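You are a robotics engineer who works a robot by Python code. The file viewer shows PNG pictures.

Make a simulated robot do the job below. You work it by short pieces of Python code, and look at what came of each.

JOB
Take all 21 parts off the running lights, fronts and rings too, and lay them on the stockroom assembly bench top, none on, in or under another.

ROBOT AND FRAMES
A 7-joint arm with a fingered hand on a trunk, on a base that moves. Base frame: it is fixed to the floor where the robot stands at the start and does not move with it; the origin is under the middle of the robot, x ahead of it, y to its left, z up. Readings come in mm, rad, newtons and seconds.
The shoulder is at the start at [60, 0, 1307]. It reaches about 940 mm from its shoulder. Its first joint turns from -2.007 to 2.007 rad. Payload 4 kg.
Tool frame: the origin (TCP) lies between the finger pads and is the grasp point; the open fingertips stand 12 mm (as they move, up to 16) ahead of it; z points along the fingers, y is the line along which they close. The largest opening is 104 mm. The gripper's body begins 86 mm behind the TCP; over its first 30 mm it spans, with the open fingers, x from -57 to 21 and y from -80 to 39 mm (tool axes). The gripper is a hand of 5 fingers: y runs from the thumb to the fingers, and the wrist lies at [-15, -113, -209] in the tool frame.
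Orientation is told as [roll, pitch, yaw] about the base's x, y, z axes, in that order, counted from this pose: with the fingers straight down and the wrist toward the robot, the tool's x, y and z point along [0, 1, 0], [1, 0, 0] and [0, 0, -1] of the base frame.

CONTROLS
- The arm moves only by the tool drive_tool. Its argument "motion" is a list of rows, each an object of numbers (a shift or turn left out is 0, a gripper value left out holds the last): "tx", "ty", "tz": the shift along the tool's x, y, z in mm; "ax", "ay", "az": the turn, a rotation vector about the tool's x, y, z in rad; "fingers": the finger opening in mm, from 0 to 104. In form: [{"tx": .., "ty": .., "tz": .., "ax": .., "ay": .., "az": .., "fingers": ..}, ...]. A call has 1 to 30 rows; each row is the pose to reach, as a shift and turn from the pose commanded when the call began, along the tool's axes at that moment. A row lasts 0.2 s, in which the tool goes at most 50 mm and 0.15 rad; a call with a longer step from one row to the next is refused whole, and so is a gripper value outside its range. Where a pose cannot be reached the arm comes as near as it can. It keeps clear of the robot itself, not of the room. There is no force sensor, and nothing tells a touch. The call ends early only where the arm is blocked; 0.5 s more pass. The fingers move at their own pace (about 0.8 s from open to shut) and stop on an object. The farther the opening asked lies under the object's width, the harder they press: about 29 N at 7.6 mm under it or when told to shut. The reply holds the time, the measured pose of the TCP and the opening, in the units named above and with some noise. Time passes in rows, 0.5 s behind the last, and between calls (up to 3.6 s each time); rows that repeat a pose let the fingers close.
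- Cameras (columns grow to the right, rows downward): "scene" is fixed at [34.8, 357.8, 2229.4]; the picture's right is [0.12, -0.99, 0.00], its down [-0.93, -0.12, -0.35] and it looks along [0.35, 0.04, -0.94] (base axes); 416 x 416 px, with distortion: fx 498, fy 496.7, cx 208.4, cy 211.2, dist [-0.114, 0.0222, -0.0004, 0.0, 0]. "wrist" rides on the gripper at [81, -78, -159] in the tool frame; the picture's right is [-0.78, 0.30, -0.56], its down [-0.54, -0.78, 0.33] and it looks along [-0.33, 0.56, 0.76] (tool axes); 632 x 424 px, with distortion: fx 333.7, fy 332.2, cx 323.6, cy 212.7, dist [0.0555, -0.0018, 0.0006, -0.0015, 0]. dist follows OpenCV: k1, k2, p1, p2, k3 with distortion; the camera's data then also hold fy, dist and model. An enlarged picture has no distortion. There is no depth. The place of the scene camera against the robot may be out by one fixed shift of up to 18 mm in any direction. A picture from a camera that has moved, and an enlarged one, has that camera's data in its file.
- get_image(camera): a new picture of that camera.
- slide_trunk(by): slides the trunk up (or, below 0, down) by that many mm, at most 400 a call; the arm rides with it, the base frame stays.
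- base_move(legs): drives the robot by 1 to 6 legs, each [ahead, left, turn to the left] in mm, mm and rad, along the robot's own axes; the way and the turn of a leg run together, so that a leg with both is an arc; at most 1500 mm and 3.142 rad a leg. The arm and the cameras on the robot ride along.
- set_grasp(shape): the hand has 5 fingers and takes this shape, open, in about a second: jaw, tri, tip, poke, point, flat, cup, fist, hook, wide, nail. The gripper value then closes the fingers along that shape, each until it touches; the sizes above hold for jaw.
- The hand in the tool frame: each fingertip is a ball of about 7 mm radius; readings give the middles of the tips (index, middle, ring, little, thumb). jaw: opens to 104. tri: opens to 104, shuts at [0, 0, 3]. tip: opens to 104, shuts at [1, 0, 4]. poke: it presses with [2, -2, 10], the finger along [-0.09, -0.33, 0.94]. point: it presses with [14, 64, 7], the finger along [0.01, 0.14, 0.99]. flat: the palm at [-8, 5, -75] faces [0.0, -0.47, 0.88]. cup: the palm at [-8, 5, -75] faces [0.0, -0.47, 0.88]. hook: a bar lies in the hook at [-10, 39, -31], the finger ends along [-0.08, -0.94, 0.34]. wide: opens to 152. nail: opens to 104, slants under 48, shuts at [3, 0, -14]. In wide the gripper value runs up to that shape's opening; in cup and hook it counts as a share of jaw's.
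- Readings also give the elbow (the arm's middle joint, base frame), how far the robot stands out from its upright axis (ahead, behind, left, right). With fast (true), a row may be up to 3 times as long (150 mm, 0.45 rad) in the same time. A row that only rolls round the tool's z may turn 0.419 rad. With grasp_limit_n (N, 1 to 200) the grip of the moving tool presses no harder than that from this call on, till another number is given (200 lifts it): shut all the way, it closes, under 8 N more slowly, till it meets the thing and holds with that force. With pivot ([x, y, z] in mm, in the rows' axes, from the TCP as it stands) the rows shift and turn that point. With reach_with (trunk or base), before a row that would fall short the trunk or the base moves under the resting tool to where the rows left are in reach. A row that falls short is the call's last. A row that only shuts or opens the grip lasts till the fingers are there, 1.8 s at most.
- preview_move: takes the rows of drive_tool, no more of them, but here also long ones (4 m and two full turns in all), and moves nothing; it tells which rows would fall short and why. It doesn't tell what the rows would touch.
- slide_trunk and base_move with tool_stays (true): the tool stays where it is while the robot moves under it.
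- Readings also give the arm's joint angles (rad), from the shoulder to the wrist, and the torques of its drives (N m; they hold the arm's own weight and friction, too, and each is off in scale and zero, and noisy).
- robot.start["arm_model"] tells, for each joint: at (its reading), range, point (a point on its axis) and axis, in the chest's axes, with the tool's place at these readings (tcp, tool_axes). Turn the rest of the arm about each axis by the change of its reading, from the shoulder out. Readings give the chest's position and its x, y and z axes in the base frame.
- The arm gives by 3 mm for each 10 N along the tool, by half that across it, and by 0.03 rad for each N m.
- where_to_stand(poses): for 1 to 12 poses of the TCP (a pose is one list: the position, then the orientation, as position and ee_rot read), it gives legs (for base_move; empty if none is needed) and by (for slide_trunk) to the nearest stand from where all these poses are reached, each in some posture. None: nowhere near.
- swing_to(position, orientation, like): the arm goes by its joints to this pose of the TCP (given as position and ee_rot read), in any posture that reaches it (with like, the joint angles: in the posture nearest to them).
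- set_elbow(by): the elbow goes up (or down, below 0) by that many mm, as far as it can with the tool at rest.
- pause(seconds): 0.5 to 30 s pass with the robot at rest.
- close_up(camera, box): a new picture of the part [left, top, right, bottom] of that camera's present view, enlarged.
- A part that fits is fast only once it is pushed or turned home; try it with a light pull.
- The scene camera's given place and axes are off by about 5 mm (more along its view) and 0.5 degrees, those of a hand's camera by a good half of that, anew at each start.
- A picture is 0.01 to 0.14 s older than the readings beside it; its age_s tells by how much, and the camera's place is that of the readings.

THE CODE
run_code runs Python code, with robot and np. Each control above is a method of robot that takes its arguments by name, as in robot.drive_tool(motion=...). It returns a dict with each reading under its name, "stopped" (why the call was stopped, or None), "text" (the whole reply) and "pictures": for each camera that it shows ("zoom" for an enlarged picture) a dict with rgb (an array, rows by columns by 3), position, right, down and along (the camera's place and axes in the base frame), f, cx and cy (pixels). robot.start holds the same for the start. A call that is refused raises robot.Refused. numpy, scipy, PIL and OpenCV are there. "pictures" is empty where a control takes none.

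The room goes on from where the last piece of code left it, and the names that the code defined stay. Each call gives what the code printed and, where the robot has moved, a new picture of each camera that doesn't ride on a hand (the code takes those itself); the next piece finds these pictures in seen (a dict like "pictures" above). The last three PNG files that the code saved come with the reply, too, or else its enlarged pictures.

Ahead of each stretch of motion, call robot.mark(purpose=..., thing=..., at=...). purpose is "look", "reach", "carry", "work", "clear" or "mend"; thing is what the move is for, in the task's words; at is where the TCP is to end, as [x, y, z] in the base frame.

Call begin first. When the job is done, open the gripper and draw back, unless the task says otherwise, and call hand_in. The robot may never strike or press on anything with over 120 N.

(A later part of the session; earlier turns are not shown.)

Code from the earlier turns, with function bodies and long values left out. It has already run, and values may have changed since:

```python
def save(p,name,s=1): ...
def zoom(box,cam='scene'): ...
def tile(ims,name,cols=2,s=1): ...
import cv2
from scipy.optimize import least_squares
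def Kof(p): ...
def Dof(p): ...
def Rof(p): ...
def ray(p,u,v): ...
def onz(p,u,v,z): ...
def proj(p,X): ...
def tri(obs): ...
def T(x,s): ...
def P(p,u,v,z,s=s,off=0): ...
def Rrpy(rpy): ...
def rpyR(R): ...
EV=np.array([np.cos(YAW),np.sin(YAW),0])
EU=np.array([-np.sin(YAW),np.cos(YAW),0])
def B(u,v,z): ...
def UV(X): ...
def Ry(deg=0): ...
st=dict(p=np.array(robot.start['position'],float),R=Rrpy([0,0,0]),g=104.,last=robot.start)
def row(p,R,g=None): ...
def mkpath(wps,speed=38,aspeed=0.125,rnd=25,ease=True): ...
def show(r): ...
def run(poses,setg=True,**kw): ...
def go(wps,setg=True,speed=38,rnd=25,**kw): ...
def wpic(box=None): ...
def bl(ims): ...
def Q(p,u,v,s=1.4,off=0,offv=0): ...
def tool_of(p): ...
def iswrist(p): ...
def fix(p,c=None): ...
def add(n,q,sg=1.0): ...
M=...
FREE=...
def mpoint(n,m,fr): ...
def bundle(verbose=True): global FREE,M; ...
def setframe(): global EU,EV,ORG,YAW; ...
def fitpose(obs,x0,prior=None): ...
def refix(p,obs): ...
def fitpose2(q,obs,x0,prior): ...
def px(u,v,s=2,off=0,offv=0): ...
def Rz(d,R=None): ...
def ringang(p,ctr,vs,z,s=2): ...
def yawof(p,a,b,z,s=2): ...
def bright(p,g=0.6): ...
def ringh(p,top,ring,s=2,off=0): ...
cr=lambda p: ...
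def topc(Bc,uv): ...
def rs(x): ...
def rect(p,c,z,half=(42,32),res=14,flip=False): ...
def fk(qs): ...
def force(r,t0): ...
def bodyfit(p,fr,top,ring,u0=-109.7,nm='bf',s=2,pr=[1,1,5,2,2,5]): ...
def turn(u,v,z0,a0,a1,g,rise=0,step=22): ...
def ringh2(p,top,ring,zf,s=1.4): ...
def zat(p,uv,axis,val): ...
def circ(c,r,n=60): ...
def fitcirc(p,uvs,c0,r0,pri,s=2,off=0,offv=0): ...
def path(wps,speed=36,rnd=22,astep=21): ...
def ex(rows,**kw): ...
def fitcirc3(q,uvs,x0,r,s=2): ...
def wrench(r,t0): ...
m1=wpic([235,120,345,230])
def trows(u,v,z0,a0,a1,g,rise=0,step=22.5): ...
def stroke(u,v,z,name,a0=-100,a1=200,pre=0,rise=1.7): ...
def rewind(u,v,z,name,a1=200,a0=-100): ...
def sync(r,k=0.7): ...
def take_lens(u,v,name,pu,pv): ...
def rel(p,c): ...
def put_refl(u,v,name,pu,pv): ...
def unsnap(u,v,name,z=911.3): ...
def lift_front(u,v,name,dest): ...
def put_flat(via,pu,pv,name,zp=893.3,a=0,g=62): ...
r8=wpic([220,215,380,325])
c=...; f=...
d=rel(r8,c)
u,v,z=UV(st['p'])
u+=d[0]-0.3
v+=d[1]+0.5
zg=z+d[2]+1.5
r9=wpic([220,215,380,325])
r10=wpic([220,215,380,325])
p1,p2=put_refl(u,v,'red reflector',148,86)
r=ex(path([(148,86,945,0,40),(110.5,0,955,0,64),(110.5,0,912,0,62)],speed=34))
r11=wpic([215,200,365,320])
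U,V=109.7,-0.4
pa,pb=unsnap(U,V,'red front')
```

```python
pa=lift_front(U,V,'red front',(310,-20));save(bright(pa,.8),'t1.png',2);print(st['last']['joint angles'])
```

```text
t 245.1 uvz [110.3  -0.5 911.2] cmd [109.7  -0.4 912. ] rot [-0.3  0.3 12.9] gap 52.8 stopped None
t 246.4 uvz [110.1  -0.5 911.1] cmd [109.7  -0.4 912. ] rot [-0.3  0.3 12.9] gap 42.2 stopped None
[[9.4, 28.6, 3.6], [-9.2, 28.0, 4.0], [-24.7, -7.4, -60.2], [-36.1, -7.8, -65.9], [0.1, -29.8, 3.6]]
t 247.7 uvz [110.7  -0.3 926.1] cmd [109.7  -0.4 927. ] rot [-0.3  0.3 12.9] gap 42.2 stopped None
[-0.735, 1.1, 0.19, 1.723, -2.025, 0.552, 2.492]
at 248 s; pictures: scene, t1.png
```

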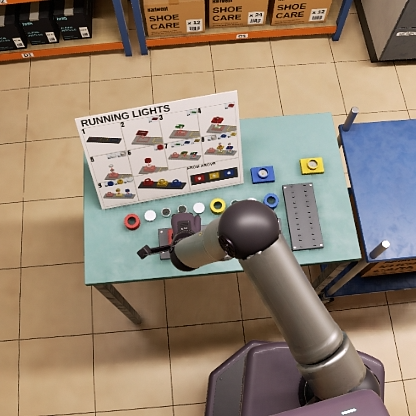

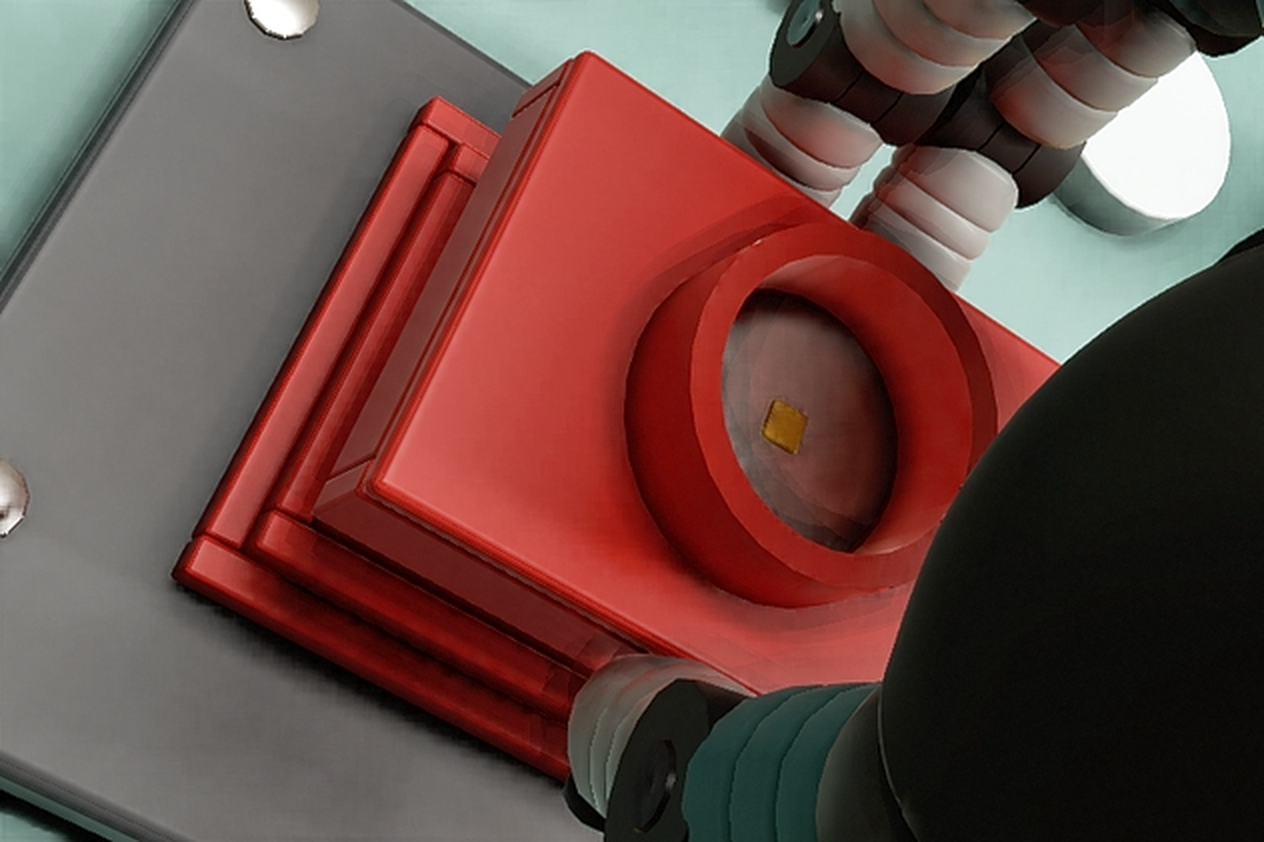

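```python
print(robot.preview_move(motion=[row(B(120,0,945),Ry(0)),row(B(310,-22,935),Ry(0)),row(B(310,-22,893),Ry(0))])['text'])
p1,p2=put_flat([(U+10,V,945,0)],310,-22,'red front',zp=892.7);print(st['last']['joint angles'])
tile([bright(p1,.9),bright(p2,.9)],'t1.png',2,1)
# blue cells from the earlier hand view
q,x=refix(m1,[(mpoint('bf_br',M,FREE),px(613,104,2.5)),(mpoint('bf_bl',M,FREE),px(402,752,2.5)),(mpoint('bf_fr',M,FREE),px(1093,369,2.5)),(mpoint('scr_fr',M,FREE),px(1108,261,2.5))]);print(x)
def zat2(q,uv,axis,val):
    o,d=ray(q,*uv);o=UV(o);d=np.array([d@EU,d@EV,d[2]]);return o+d*(val-o[axis])/d[axis]
for z in (898.5,899.5,900.5): print('ledge',z,UV(onz(q,*px(493,712,2.5),z)),UV(onz(q,*px(667,141,2.5),z)))
for z in (901.5,902.5,903.5): print('lip',z,UV(onz(q,*px(567,675,2.5),z)),UV(onz(q,*px(712,176,2.5),z)),UV(onz(q,*px(604,684,2.5),z)))
for uu in (-84,-85,-86): print('cell ends',uu,[zat2(q,px(*uv,2.5),0,uu) for uv in [(700,648),(622,652),(767,705),(690,686),(875,738),(803,738)]])
```

```text
every row is in reach
fingertips at the last pose, as now bent (base frame): [[403.0, 689.0, 889.0], [407.0, 672.0, 889.0], [378.0, 649.0, 958.0], [381.0, 637.0, 964.0], [349.0, 668.0, 890.0]]
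t 250.1 uvz [310.  -21.2 891.7] cmd [310.  -22.  892.7] rot [ 0.1  0.  12.3] gap 41.7 stopped None
t 251.7 uvz [310.1 -21.8 894.2] cmd [310.  -22.  894.7] rot [ 0.1  0.  12.3] gap 62.6 stopped None
[-1.028, 1.381, 0.304, 1.121, -1.466, 0.747, 2.016]
[-0.3 -1.4  0.1 -1.  -0.2  0.5]
ledge 898.5 [-77.   23.3 898.5] [-143.2   23.   898.5]
ledge 899.5 [-76.4  23.6 899.5] [-142.3   23.3  899.5]
ledge 900.5 [-75.8  23.9 900.5] [-141.5   23.6  900.5]
lip 901.5 [-81.7  18.9 901.5] [-139.5   18.7  901.5] [-82.4  15.5 901.5]
lip 902.5 [-81.   19.2 902.5] [-138.6   19.   902.5] [-81.8  15.8 902.5]
lip 903.5 [-80.4  19.5 903.5] [-137.7   19.3  903.5] [-81.2  16.1 903.5]
cell ends -84 [array([-84. ,  11.1, 910.8]), array([-84. ,  15.8, 905. ]), array([-84. ,   2.6, 907.3]), array([-84. ,   8.9, 904.7]), array([-84.,  -7., 910.]), array([-84. ,  -2.4, 905. ])]
cell ends -85 [array([-85. ,  10.6, 909.3]), array([-85. ,  15.3, 903.4]), array([-85. ,   2. , 905.8]), array([-85. ,   8.4, 903.2]), array([-85. ,  -7.7, 908.5]), array([-85. ,  -3.1, 903.4])]
cell ends -86 [array([-86. ,  10.1, 907.8]), array([-86. ,  14.8, 901.9]), array([-86. ,   1.4, 904.2]), array([-86. ,   7.8, 901.6]), array([-86. ,  -8.3, 907. ]), array([-86. ,  -3.7, 901.9])]
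at 252 s; pictures: scene, t1.png
```

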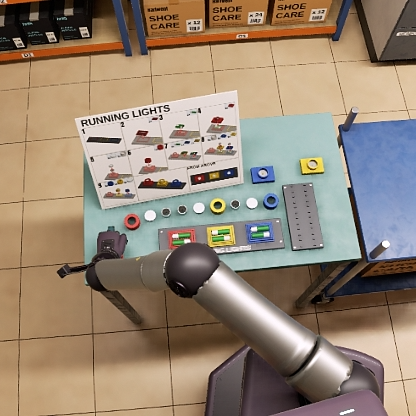

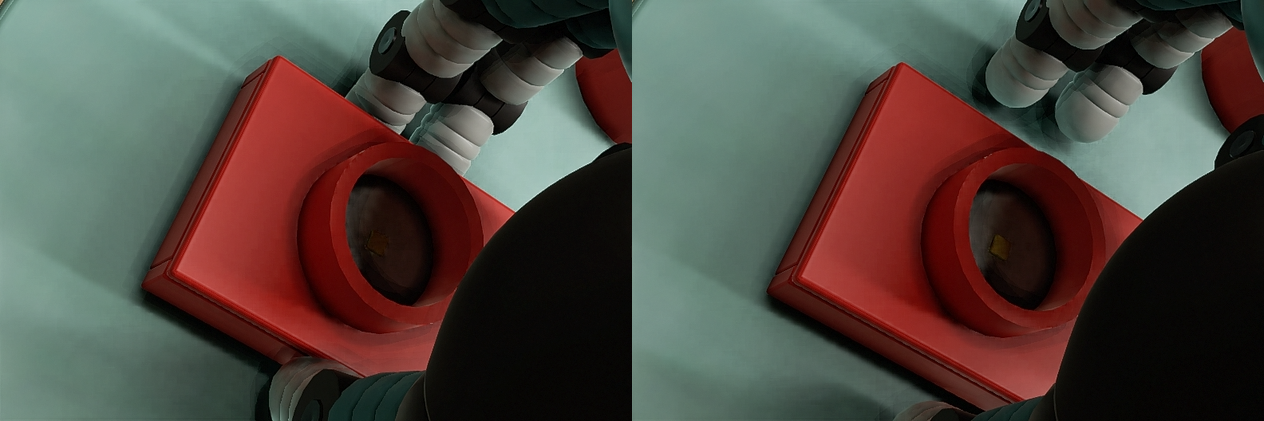

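```python
robot.mark(purpose='reach',thing='red light near cell',at=list(B(110,-8.5,925)))
r=ex([(310,-22,905,0,62),(308,-22,925,0,64),(300,-21,945,4,66)])
r=robot.set_grasp(shape='tip');print(r['fingertips']);st['g']=104.
r=ex(path([(110,-8.5,950,90,62),(110,-8.5,926,90,56)],speed=42,astep=15),fast=True);print(r['fingertips'],r['joint angles'])
c0_=wpic([200,200,400,345]);print(UV(tool_of(c0_)[0]));save(bright(c0_,.7),'t1.png',2)
```

```text
t 253.0 uvz [300.4 -19.5 944.9] cmd [300. -21. 945.] rot [-0.1  0.  16. ] gap 65.4 stopped None
[[1.5, 57.9, 1.8], [-9.1, -4.1, -44.7], [-24.2, -7.2, -55.7], [-36.3, -9.7, -61.7], [0.4, -59.8, 1.0]]
t 256.1 uvz [111.3  -7.4 926. ] cmd [110.   -8.5 926. ] rot [  0.3   0.1 102. ] gap 55.6 stopped None
[[-0.1, 34.2, 3.7], [-8.6, -3.9, -48.5], [-24.2, -7.2, -55.7], [-37.1, -8.4, -62.4], [-0.2, -35.2, 3.1]] [-0.253, 1.22, 0.447, 1.508, -2.541, -0.387, 1.201]
[109.6  -6.9 925.8]
at 256 s; pictures: scene, t1.png
```

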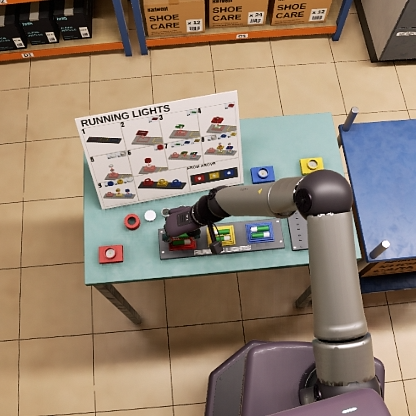

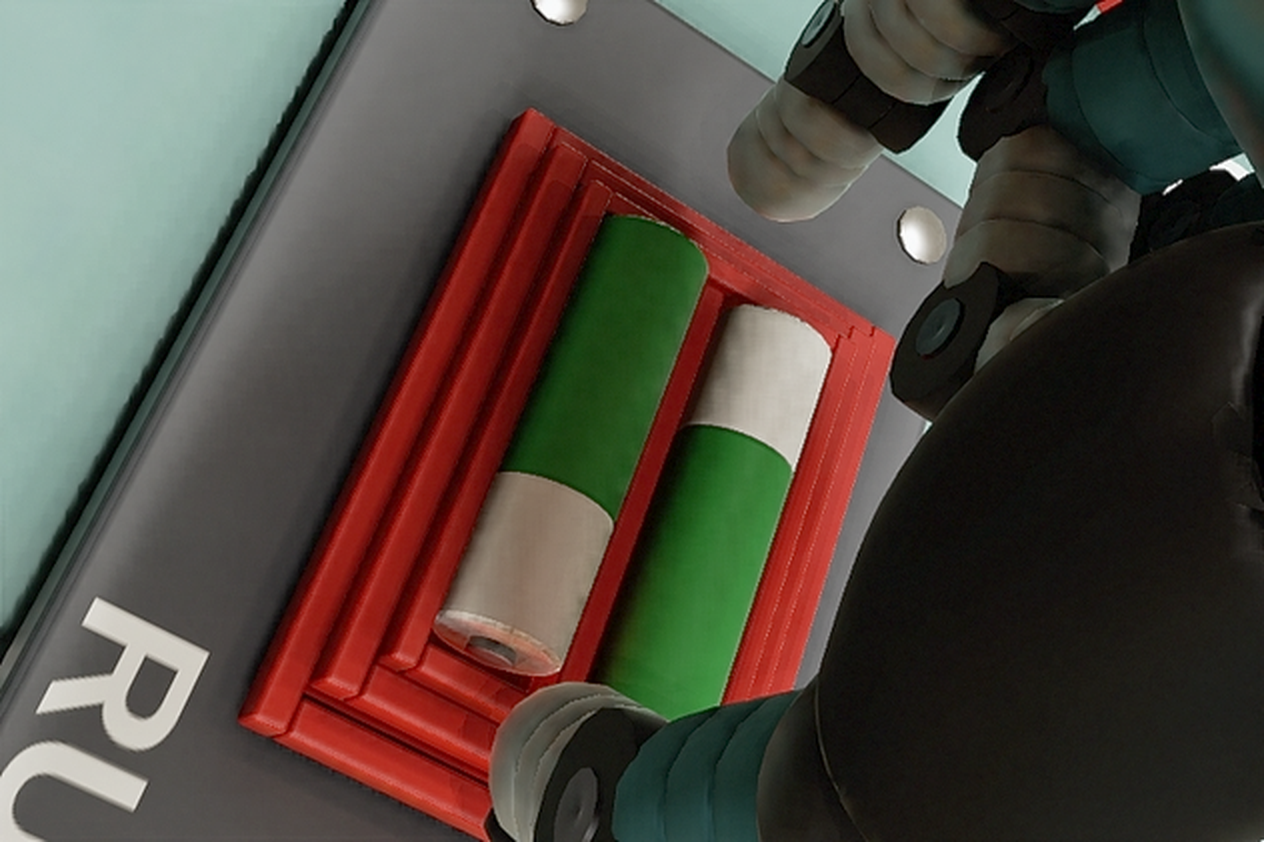

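```python
def oduv(q,uv):
    o,d=ray(q,*uv);return UV(o),np.array([d@EU,d@EV,d[2]])
def fitcell(q,near,far,x0,mid=None,s=2,R=7.1,free=False):
    def res(x):
        out=[];an=np.radians(x[3]);ax=np.array([np.cos(an),-np.sin(an),0])
        for pts,t in ((near,-x[4]/2),(far,x[4]/2))+(((mid,x[6]),) if mid else ()):
            c=x[:3]+t*ax
            for uv in pts:
                o,d=oduv(q,px(*uv,s));X=o+d*((c-o)@ax)/(d@ax);out.append(np.linalg.norm(X-c)-x[5])
        return np.r_[out,(x-x0)*np.array([.01,.01,.1 if not free else .01,.05,.3,1,.001])]
    x0=np.r_[x0,0,49.2,R,-8];o=least_squares(res,x0);return o.x,np.round(o.fun[:-7],2)
q,x=refix(c0_,[(mpoint('rf_fl',M,FREE),px(530,108)),(mpoint('rf_fr',M,FREE),px(245,716)),(mpoint('rf_bl',M,FREE),px(896,338)),(mpoint('scr_bl',M,FREE),px(921,235))]);print('cam shift',x[:3]@EU,x[:3]@EV,x[2:])
for zz in (898,899,900): print('ledge',UV(onz(q,*px(322,682),zz)),UV(onz(q,*px(563,141),zz)))
for zz in (901,902,903): print('lip',UV(onz(q,*px(388,660),zz)),UV(onz(q,*px(596,179),zz)))
near=[(436,622),(455,610),(490,615),(530,635),(557,660),(545,675),(505,672),(460,655)];far=[(608,216),(640,216),(675,230),(700,252),(709,272)];mid=[(499,472),(540,477),(580,493),(612,520)]
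print(fitcell(q,near,far,[110,-8.5,900.7],mid,free=True));print(fitcell(q,near,far,[110,-8.5,900.7],mid))
qq=dict(q);
print('tcp from refix',UV(tool_of(c0_)[0]+x[:3]))
```

```text
cam shift 0.09784001276457083 0.2972355532038229 [ 0.1 -0.5  0.3  1. ]
ledge [ 77.6 -24.  898. ] [143.9 -23.8 898. ]
ledge [ 77.3 -24.3 899. ] [143.3 -24.1 899. ]
ledge [ 77.1 -24.6 900. ] [142.7 -24.5 900. ]
lip [ 81.5 -19.6 901. ] [140.2 -19.3 901. ]
lip [ 81.2 -20.  902. ] [139.6 -19.6 902. ]
lip [ 81.  -20.3 903. ] [139. -20. 903.]
(array([109.8, -11.5, 905.3,  -0.4,  46.9,   7.5,  -8.3]), array([-1.5, -0. ,  1.2,  0.5, -0.4, -0.5,  0.7,  1.1, -0.1,  0.3,  0.1, -0.5, -0.5, -0.2, -0. ,  0.2, -0. ]))
(array([110.9, -10.5, 902.7,  -0.4,  47.5,   7.6,  -8.4]), array([-1.5, -0. ,  1.3,  0.5, -0.4, -0.5,  0.7,  1.1, -0. ,  0.3,  0.1, -0.5, -0.5, -0.2, -0. ,  0.2, -0. ]))
tcp from refix [109.7  -6.6 925.9]
at 256 s; pictures: none, as the robot has not moved
```

```python
def drawcell(p,q,x,im=None,s=2):
    im=cv2.resize(bright(p,.7),None,fx=s,fy=s,interpolation=cv2.INTER_CUBIC) if im is None else im
    an=np.radians(x[3]);ax=np.array([np.cos(an),-np.sin(an),0]);sd=np.array([np.sin(an),np.cos(an),0])
    for t in(-x[4]/2,x[4]/2):
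        P_=[x[:3]+t*ax+x[5]*(np.cos(a)*sd+np.sin(a)*np.array([0,0,1])) for a in np.linspace(0,2*np.pi,50)]
        uv=(proj(q,[B(*k) for k in P_])+.5)*s-.5;cv2.polylines(im,[np.round(uv).astype(np.int32)],True,(0,255,255),1)
    return im
xc,f=fitcell(q,near[:5],far,[110,-8.5,900.7],mid,free=True);print(xc,f)
xc,f=fitcell(q,near[:5],far,[110,-8.5,900.7],mid);print(xc,f)
save(drawcell(c0_,q,xc),'t1.png')
hh=wpic([255,290,315,330]);save(bright(hh,.6),'t2.png',1.5)
```

```text
[114.   -8.1 896.7  -0.2  49.1   7.   -8.9] [-0.2 -0.3  0.5 -0.3 -0.2  0.2  0.2 -0.1 -0.3  0.3  0.2 -0.1 -0.   0.3]
[113.   -9.  899.   -0.2  48.5   7.   -8.7] [-0.2 -0.3  0.5 -0.3 -0.2  0.2  0.2 -0.1 -0.3  0.3  0.1 -0.1 -0.   0.3]
at 256 s; pictures: t1.png, t2.png
```

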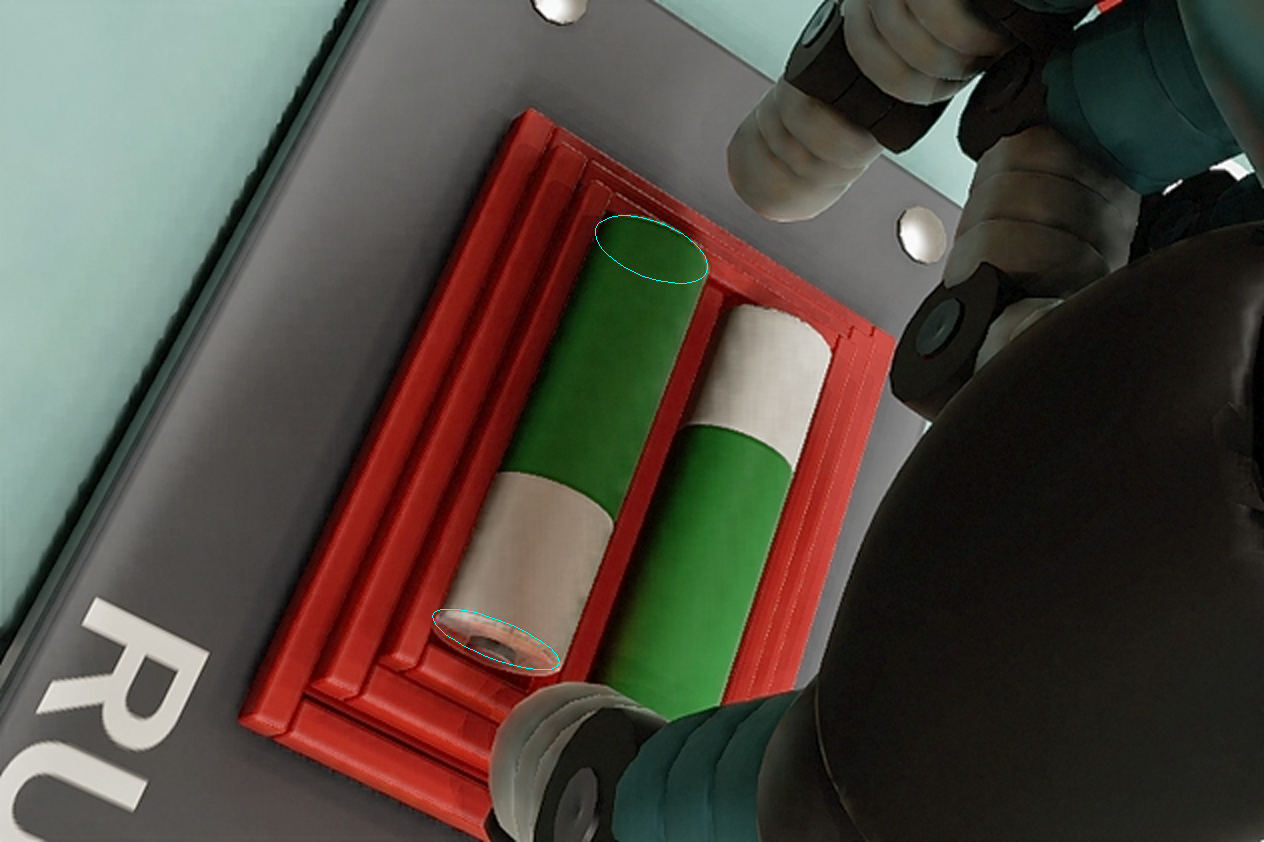

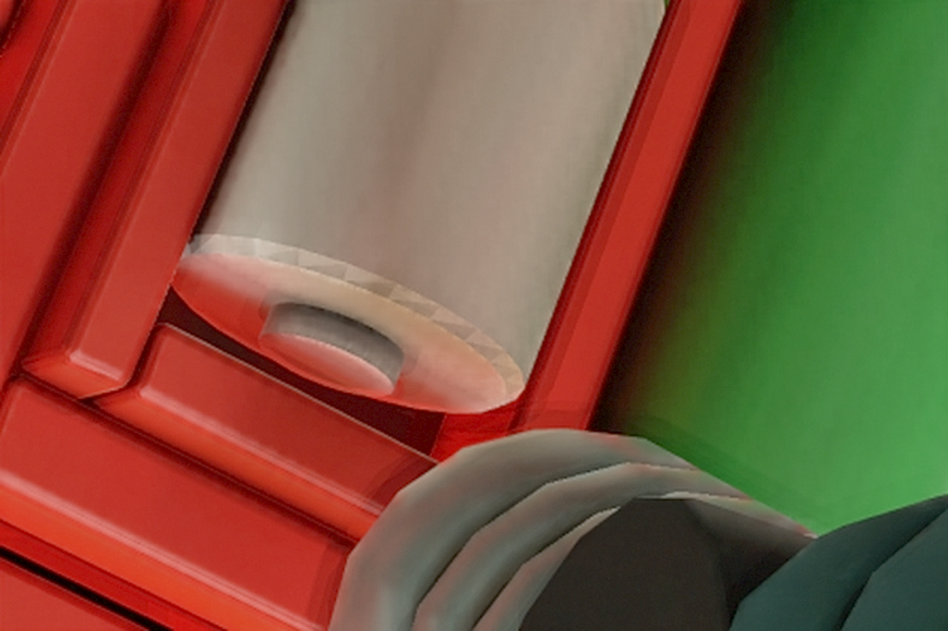

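```python
u,v=112.4,-11.0
robot.mark(purpose='reach',thing='red light near cell',at=list(B(u,v,910)))
r=ex([(111.5,-10,918,90,55),(u,v,912.5,90,54),(u,v,909.8,90,53),(u,v,909.8,90,0)],grasp_limit_n=12);print(r['fingertips'])
c1_=wpic([240,215,380,335])
robot.mark(purpose='carry',thing='red light near cell',at=list(B(249,-20,898)))
r=ex([(u,v,z,90,0) for z in (912,916,922)]);print(r['fingertips'])
c2_=wpic([240,215,380,335]);tile([bright(c1_,.7),bright(c2_,.7)],'t1.png',2,1.4)
```

```text
t 258.4 uvz [113.8 -10.5 911.8] cmd [112.4 -11.  909.8] rot [  0.3   0.1 102. ] gap 42.4 stopped None
[[0.2, 26.2, 3.2], [-9.2, -4.0, -52.5], [-25.3, -7.1, -59.6], [-36.5, -7.1, -65.5], [0.1, -30.3, 3.4]]
t 259.6 uvz [117.  -10.8 924.1] cmd [112.4 -11.  922. ] rot [  0.4  -0.1 102.2] gap 28.6 stopped None
[[0.9, 17.8, 2.4], [-8.6, -2.3, -58.2], [-24.3, -3.7, -65.0], [-36.9, -6.0, -69.7], [0.5, -11.1, -0.4]]
at 260 s; pictures: scene, t1.png
```

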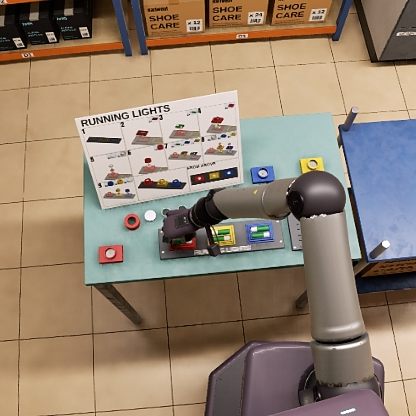

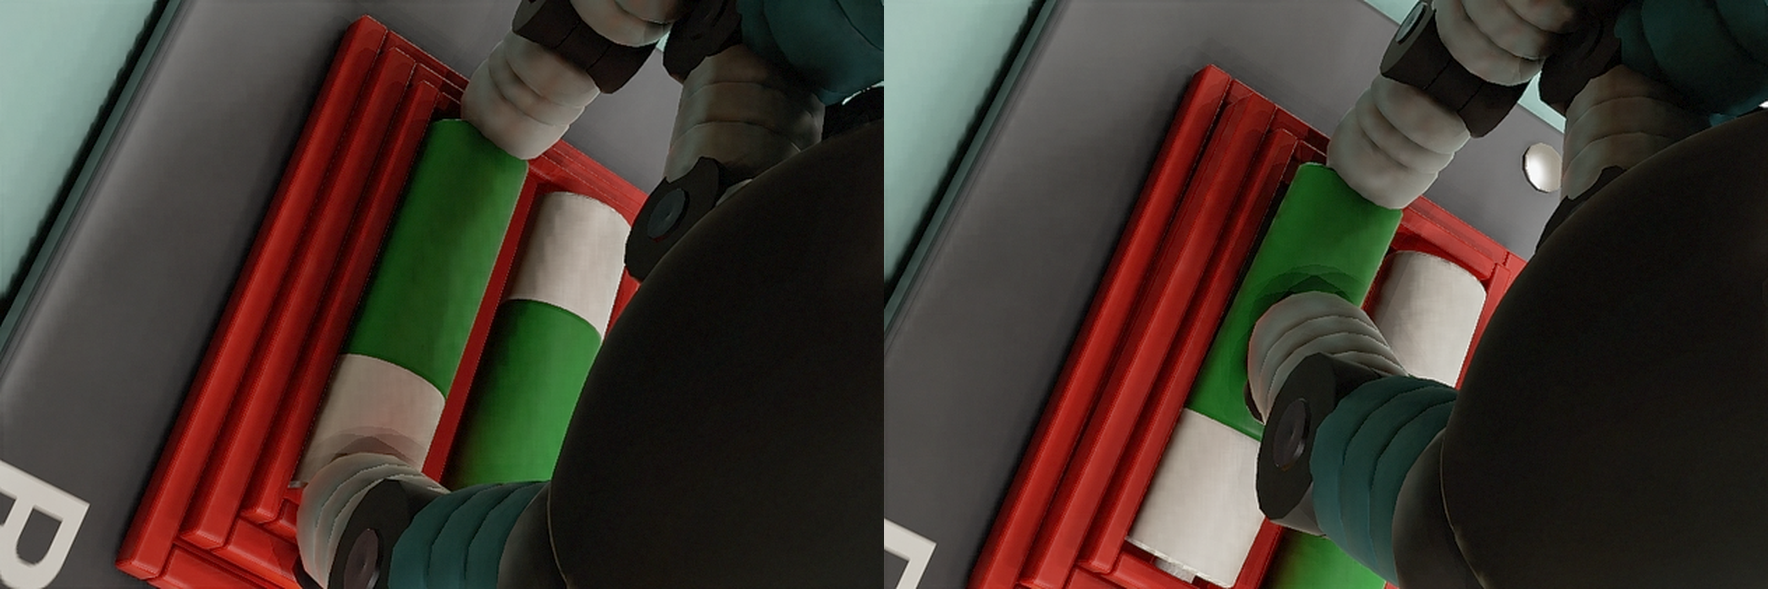

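```python
robot.mark(purpose='mend',thing='red light near cell',at=list(B(112.4,-11,922)))
r=ex([(113.5,v,919.5,90,34),(113.5,v,918.5,90,46),(112.4,v,920,90,58)]);print(r['fingertips'])
c3_=wpic([200,200,400,345]);save(bright(c3_,.7),'t1.png',2);save(bright(c1_,.6),'t2.png',2)
```

```text
t 261.1 uvz [112.  -11.  919.7] cmd [112.4 -11.  920. ] rot [  0.3   0.3 102. ] gap 56.5 stopped None
[[-0.5, 36.2, 3.7], [-8.3, -3.3, -47.0], [-24.3, -7.4, -55.2], [-35.9, -8.2, -62.2], [0.2, -36.6, 2.8]]
at 261 s; pictures: scene, t1.png, t2.png
```

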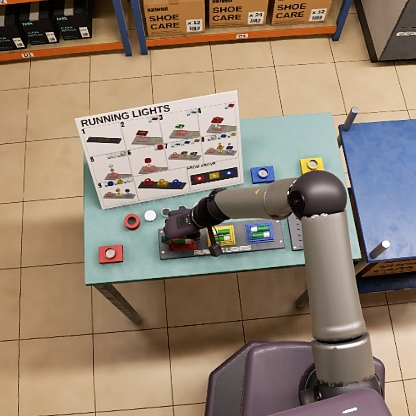

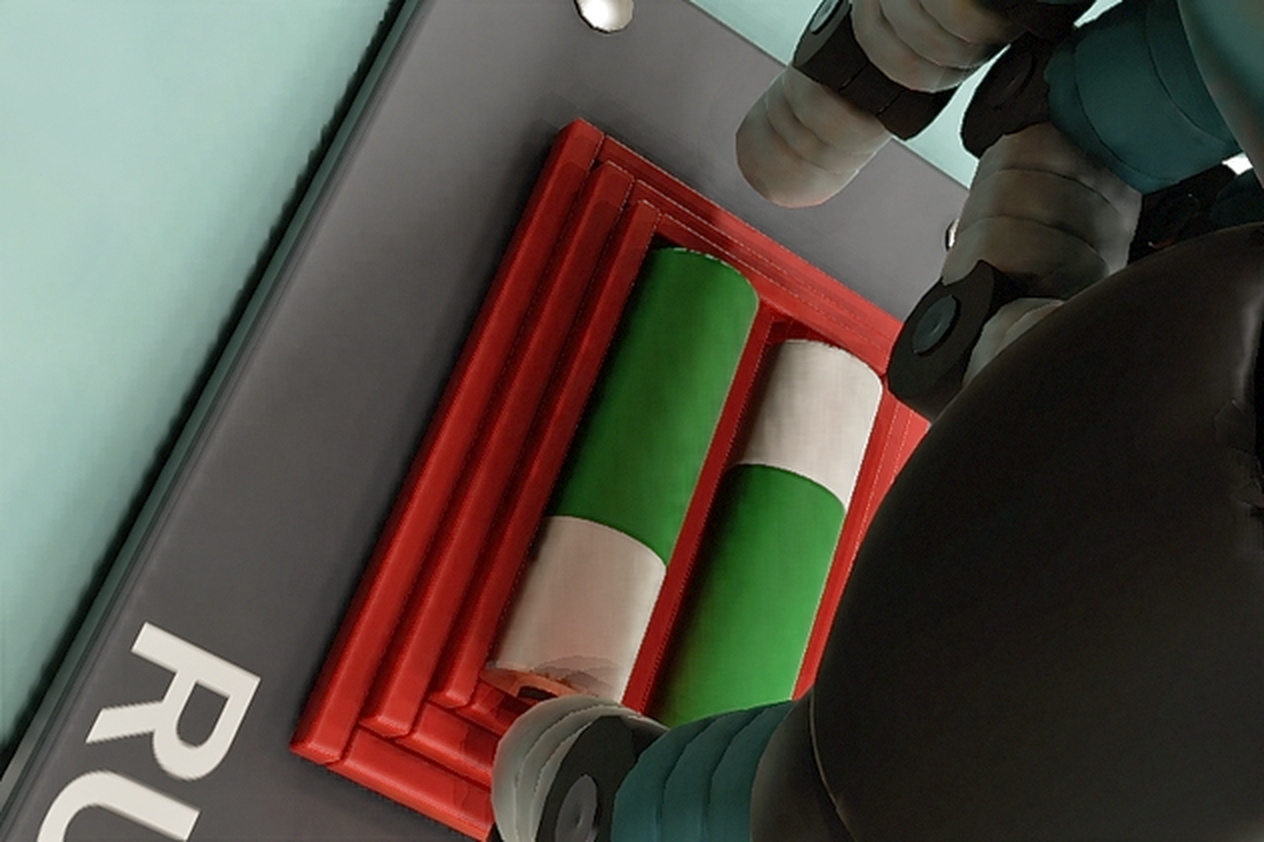

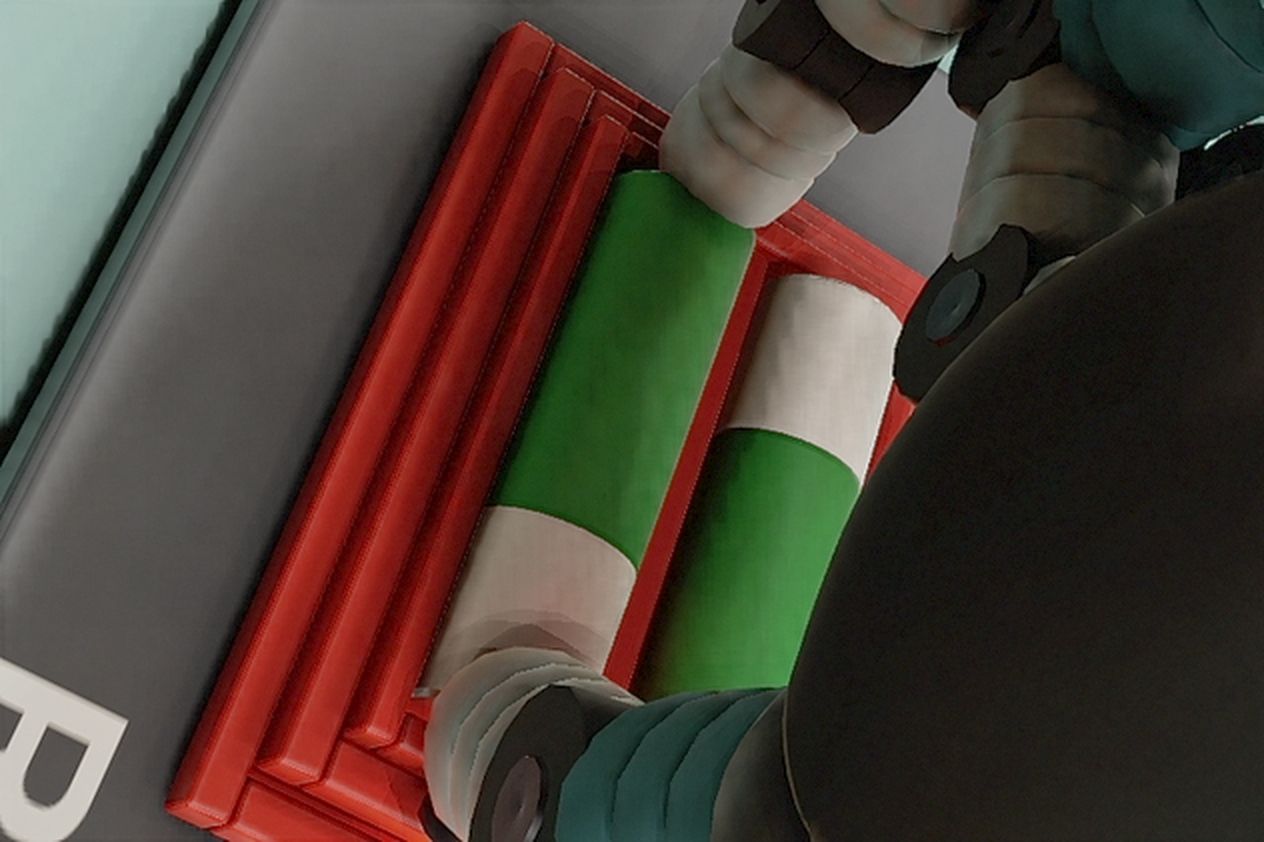

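```python
q1,x1=refix(c1_,[(mpoint('rf_fl',M,FREE),px(523,20)),(mpoint('rf_fr',M,FREE),px(170,800))]);t1=UV(tool_of(c1_)[0]+x1[:3]);print('tcp',t1,x1)
for zc in (899,900,901):
    far=[(615,175),(640,170),(660,172),(754,232)];mid=[(488,507),(530,508),(580,528),(620,553),(636,570)]
    def rs(x):
        out=[]
        for pts,t in ((far,24.3),(mid,-8.7)):
            for uv in pts:
                o,d=oduv(q1,px(*uv));X=o+d*(x[0]+t-o[0])/d[0];out.append(np.hypot(X[1]-x[1],X[2]-zc)-7.05)
        return out
    o=least_squares(rs,[111,-9]);print(zc,o.x,np.round(o.fun,2))
for zz in (900,901,902):print('lip',zz,UV(onz(q1,*px(352,730),zz)),UV(onz(q1,*px(606,115),zz)),'inner',UV(onz(q1,*px(392,740),zz)))
for zz in (897.5,898.5):print('ledge',zz,UV(onz(q1,*px(266,762),zz)),UV(onz(q1,*px(563,66),zz)))
# scene view of the yellow back and cells, flat sizes
zy2=zoom([203,215,238,250]);save(zy2,'t1.png',2.5)
n1=wpic([300,195,380,250]);save(bright(n1,.6),'t2.png',1.5);n2=wpic([265,305,345,360]);save(bright(n2,.5),'t3.png',1.5)
```

```text
tcp [113.1  -9.5 911.7] [ 1.5  0.1  0.8 -0.2 -0.2  2.4]
899 [111.3  -8.5] [ 0.2  0.3  0.4  0.6 -0.1  0.1 -0.6 -0.3  0.3]
900 [110.9  -8.9] [ 0.1  0.2  0.1  0.5  0.   0.2 -0.4 -0.2  0.3]
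901 [110.5  -9.3] [ 0.  -0.  -0.1  0.3  0.1  0.4 -0.3 -0.2  0.2]
lip 900 [ 81.6 -19.4 900. ] [140.2 -18.8 900. ] inner [ 82.3 -16.  900. ]
lip 901 [ 81.3 -19.8 901. ] [139.6 -19.2 901. ] inner [ 82.  -16.4 901. ]
lip 902 [ 81.1 -20.2 902. ] [139.  -19.6 902. ] inner [ 81.7 -16.8 902. ]
ledge 897.5 [ 77.3 -23.9 897.5] [143.6 -23.6 897.5]
ledge 898.5 [ 77.  -24.3 898.5] [143.  -23.9 898.5]
at 261 s; pictures: t1.png, t2.png, t3.png
```

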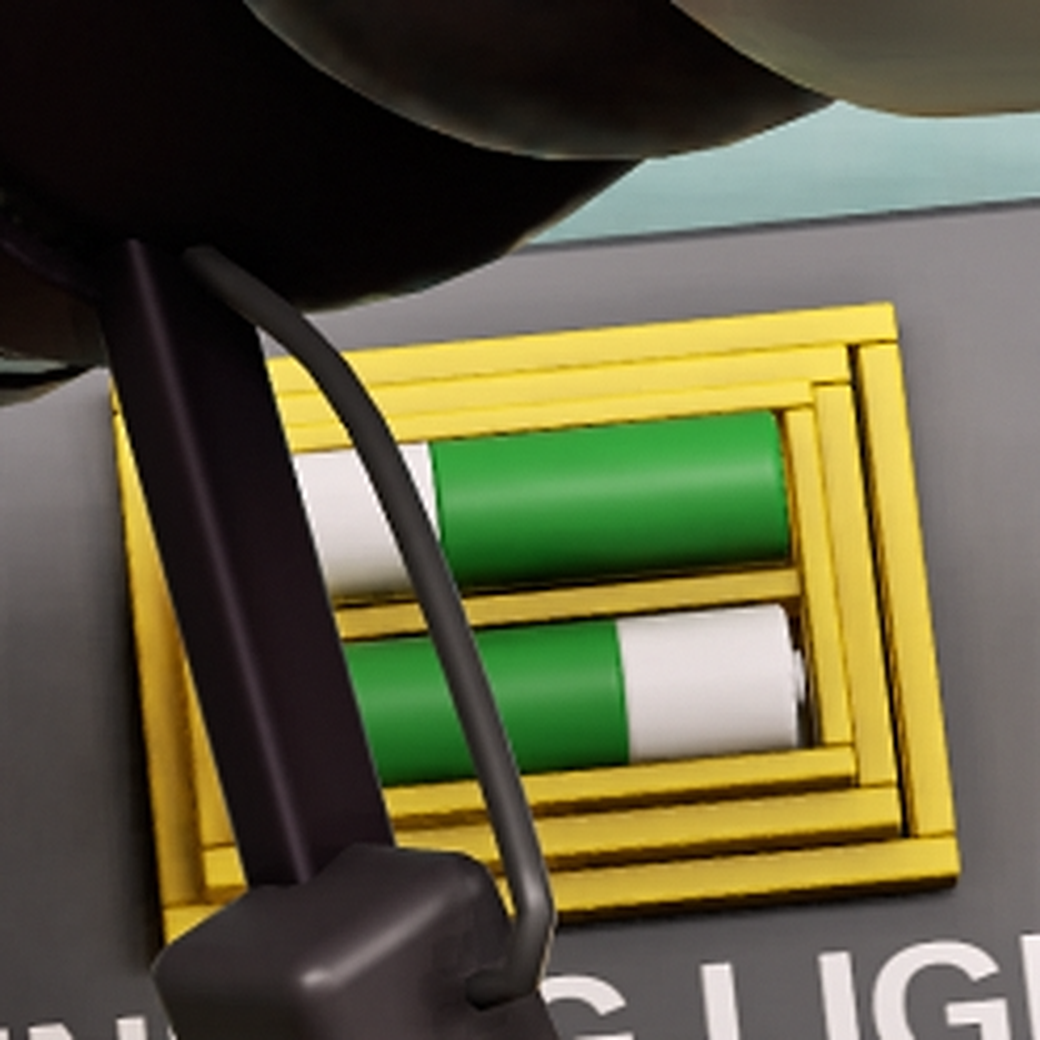

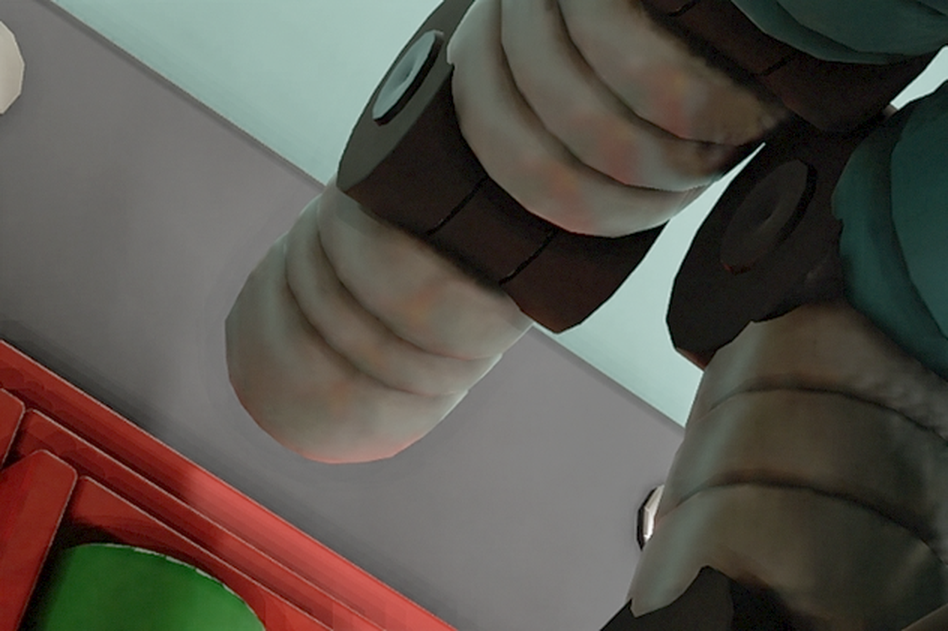

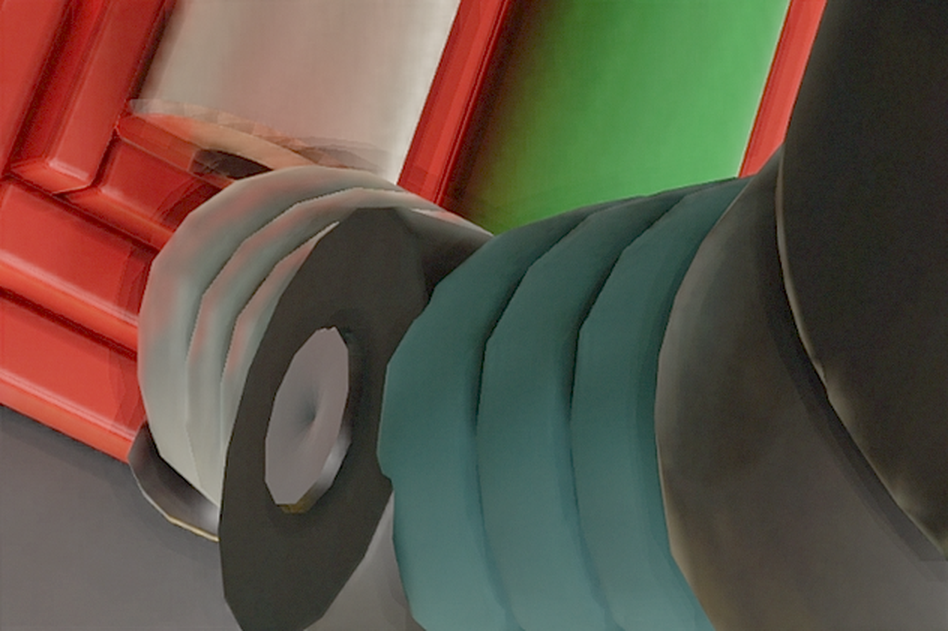

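```python
def cellfit(p,fr,far,mid,tm=-8.7,nm='rf',zc=900.2,s=2):
    q1,x1=refix(p,[(mpoint(nm+'_'+k,M,FREE),px(*uv,s)) for k,uv in fr.items()]);t1=UV(tool_of(p)[0]+x1[:3])
    def rs(x):
        out=[]
        for pts,t in ((far,24.3),(mid,tm)):
            for uv in pts:
                o,d=oduv(q1,px(*uv,s));X=o+d*(x[0]+t-o[0])/d[0];out.append(np.hypot(X[1]-x[1],X[2]-zc)-7.05)
        return out
    o=least_squares(rs,t1[:2]);print('tcp',t1,'cell',o.x,np.round(o.fun,1));return t1,o.x
t1,cx=cellfit(c3_,dict(fl=(582,118),fr=(293,745)),[(650,251),(680,247),(715,258),(745,278),(758,297)],[(545,516),(585,519),(630,536),(665,563)])
u=112.4+(112.3-t1[0]);v=-11+(cx[1]-t1[1]);print(u,v)
robot.mark(purpose='reach',thing='red light near cell',at=list(B(u,v,911)))
r=ex([(u,v,914.5,90,54),(u,v,910.6,90,52),(u,v,910.3,90,0),(u,v,910.3,90,0)],grasp_limit_n=5);print(r['fingertips'])
c4_=wpic([240,215,380,335])
r=ex([(u,v,912.3,90,0),(u,v,914.5,90,0)]);print(r['fingertips'])
c5_=wpic([240,215,380,335]);tile([bright(c4_,.6),bright(c5_,.6)],'t1.png',2,1.4)
```

```text
tcp [111.7 -10.5 918.9] cell [110.  -9.] [-0.1 -0.1 -0.4 -0.5 -0.1  0.2  0.2  0.2  0.4]
112.99176052036088 -9.536693611225806
t 263.3 uvz [114.4  -8.8 911.6] cmd [113.   -9.5 910.3] rot [  0.2   0.3 102. ] gap 44.9 stopped None
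[[-0.5, 27.7, 3.7], [-8.8, -4.2, -55.1], [-24.7, -7.1, -62.2], [-35.6, -7.9, -68.1], [-0.1, -30.7, 2.1]]
t 264.2 uvz [113.8  -9.8 914.2] cmd [113.   -9.5 914.5] rot [  0.3   0.3 102. ] gap 44.5 stopped None
[[-0.5, 27.7, 3.7], [-9.5, -3.4, -56.0], [-25.1, -5.3, -63.5], [-37.1, -5.9, -68.8], [-0.1, -30.7, 2.1]]
at 264 s; pictures: scene, t1.png
```

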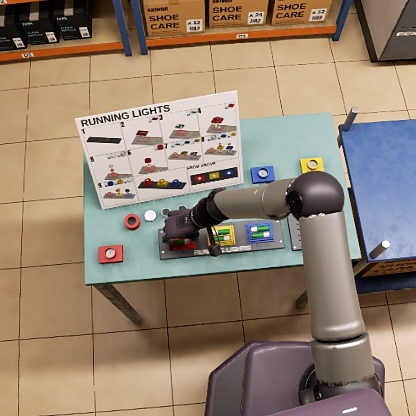

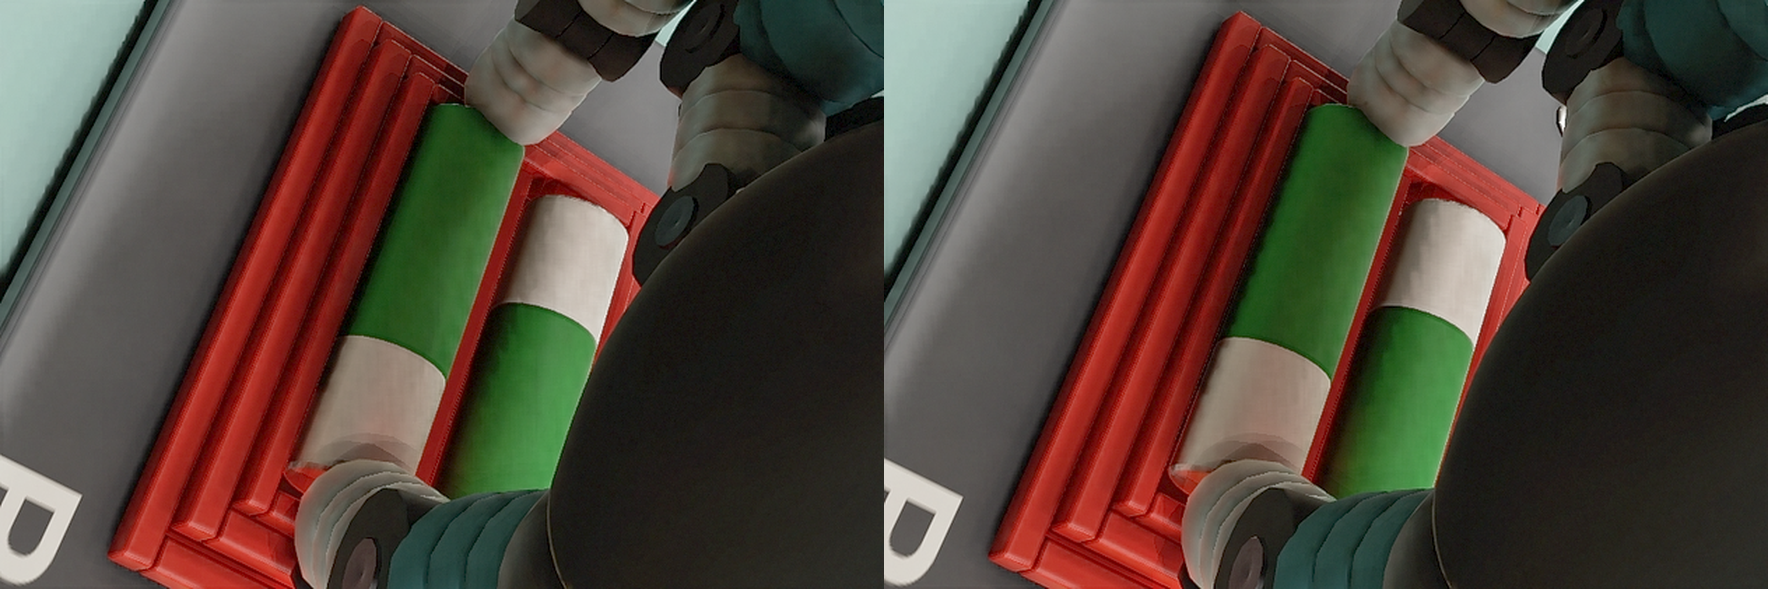

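```python
robot.mark(purpose='carry',thing='red light near cell',at=list(B(249,-20,898)))
r=ex([(u-.4,v,z,90,0) for z in (917,920.5,925,930)]);print(r['fingertips'])
c6_=wpic([240,215,380,335]);tile([bright(c5_,.6),bright(c6_,.6)],'t1.png',2,1.4)
```

```text
t 265.4 uvz [113.4  -9.4 929.9] cmd [112.6  -9.5 930. ] rot [  0.3   0.3 102. ] gap 44.2 stopped None
[[-0.5, 27.7, 3.7], [-9.5, -3.4, -56.0], [-25.1, -5.3, -63.5], [-37.1, -5.9, -68.8], [0.5, -30.0, 2.9]]
at 265 s; pictures: scene, t1.png
```

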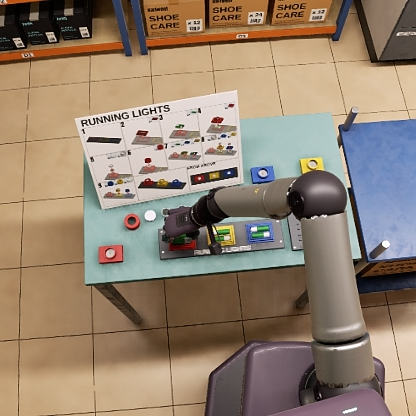

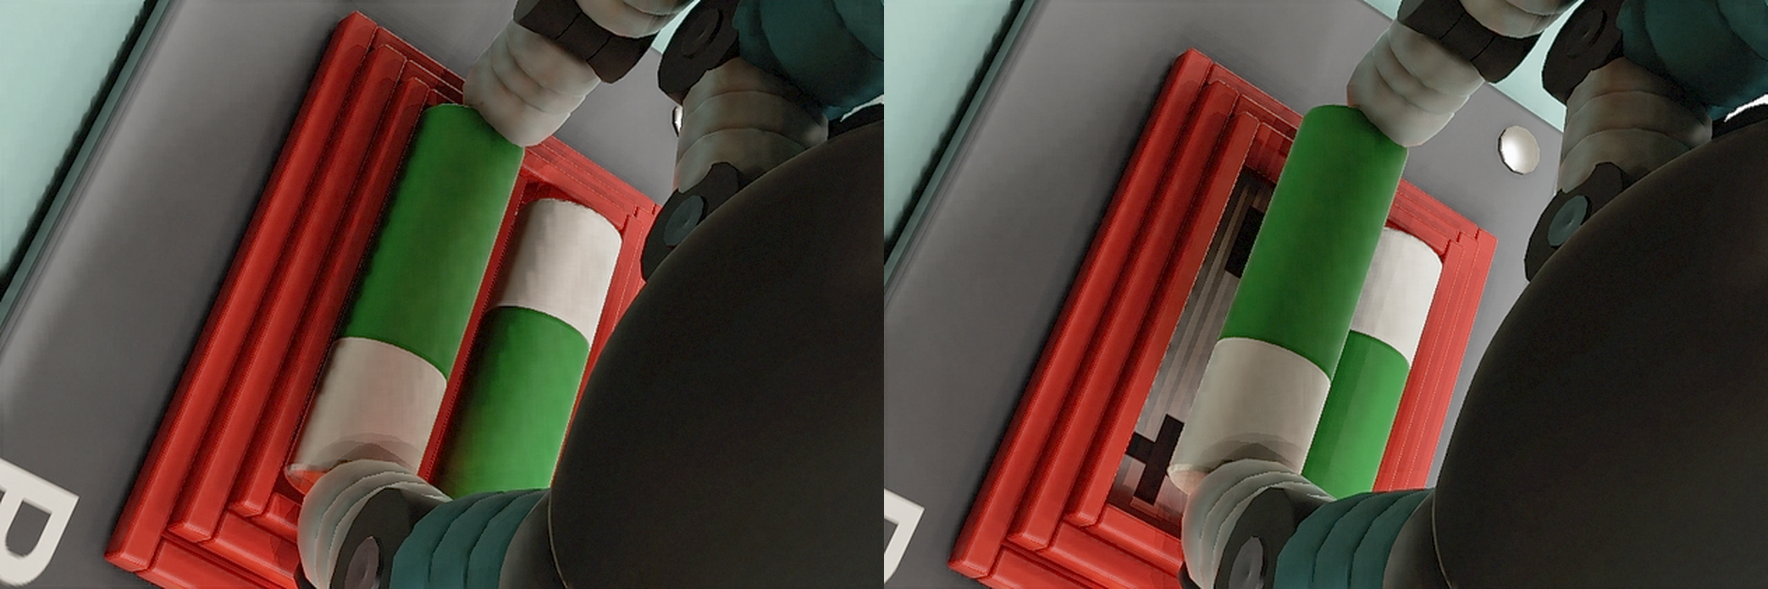

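```python
def put_cell(via,pu,pv,name,zp=899.3,speed=24):
    r=ex(path(via+[(pu,pv,918,0),(pu,pv,904,0)],speed=speed,astep=8.2)+[(pu,pv,901,0,0),(pu,pv,zp,0,0)]);p1=wpic([220,205,390,345])
    assert 40<r['finger_gap']<49,r['finger_gap']
    robot.mark(purpose='clear',thing=name,at=list(B(pu,pv,925)))
    r=ex([(pu,pv,zp,0,52),(pu,pv,zp+.3,0,58)]);p2=wpic([220,205,390,345]);return p1,p2
p1,p2=put_cell([(135,-12,934,75),(240,-22,926,5)],253,-22,'red light near cell')
tile([bright(p1,.7),bright(p2,.7)],'t1.png',2,1.4);save(zoom([105,215,205,275]),'t2.png',2)
```

```text
t 268.7 uvz [253.7 -20.7 898.9] cmd [253.  -22.  899.3] rot [-0.1  0.3 12.1] gap 44.4 stopped None
t 270.3 uvz [253.5 -20.9 898.7] cmd [253.  -22.  899.6] rot [-0.1  0.3 12.1] gap 56.6 stopped None
at 270 s; pictures: scene, t1.png, t2.png
```

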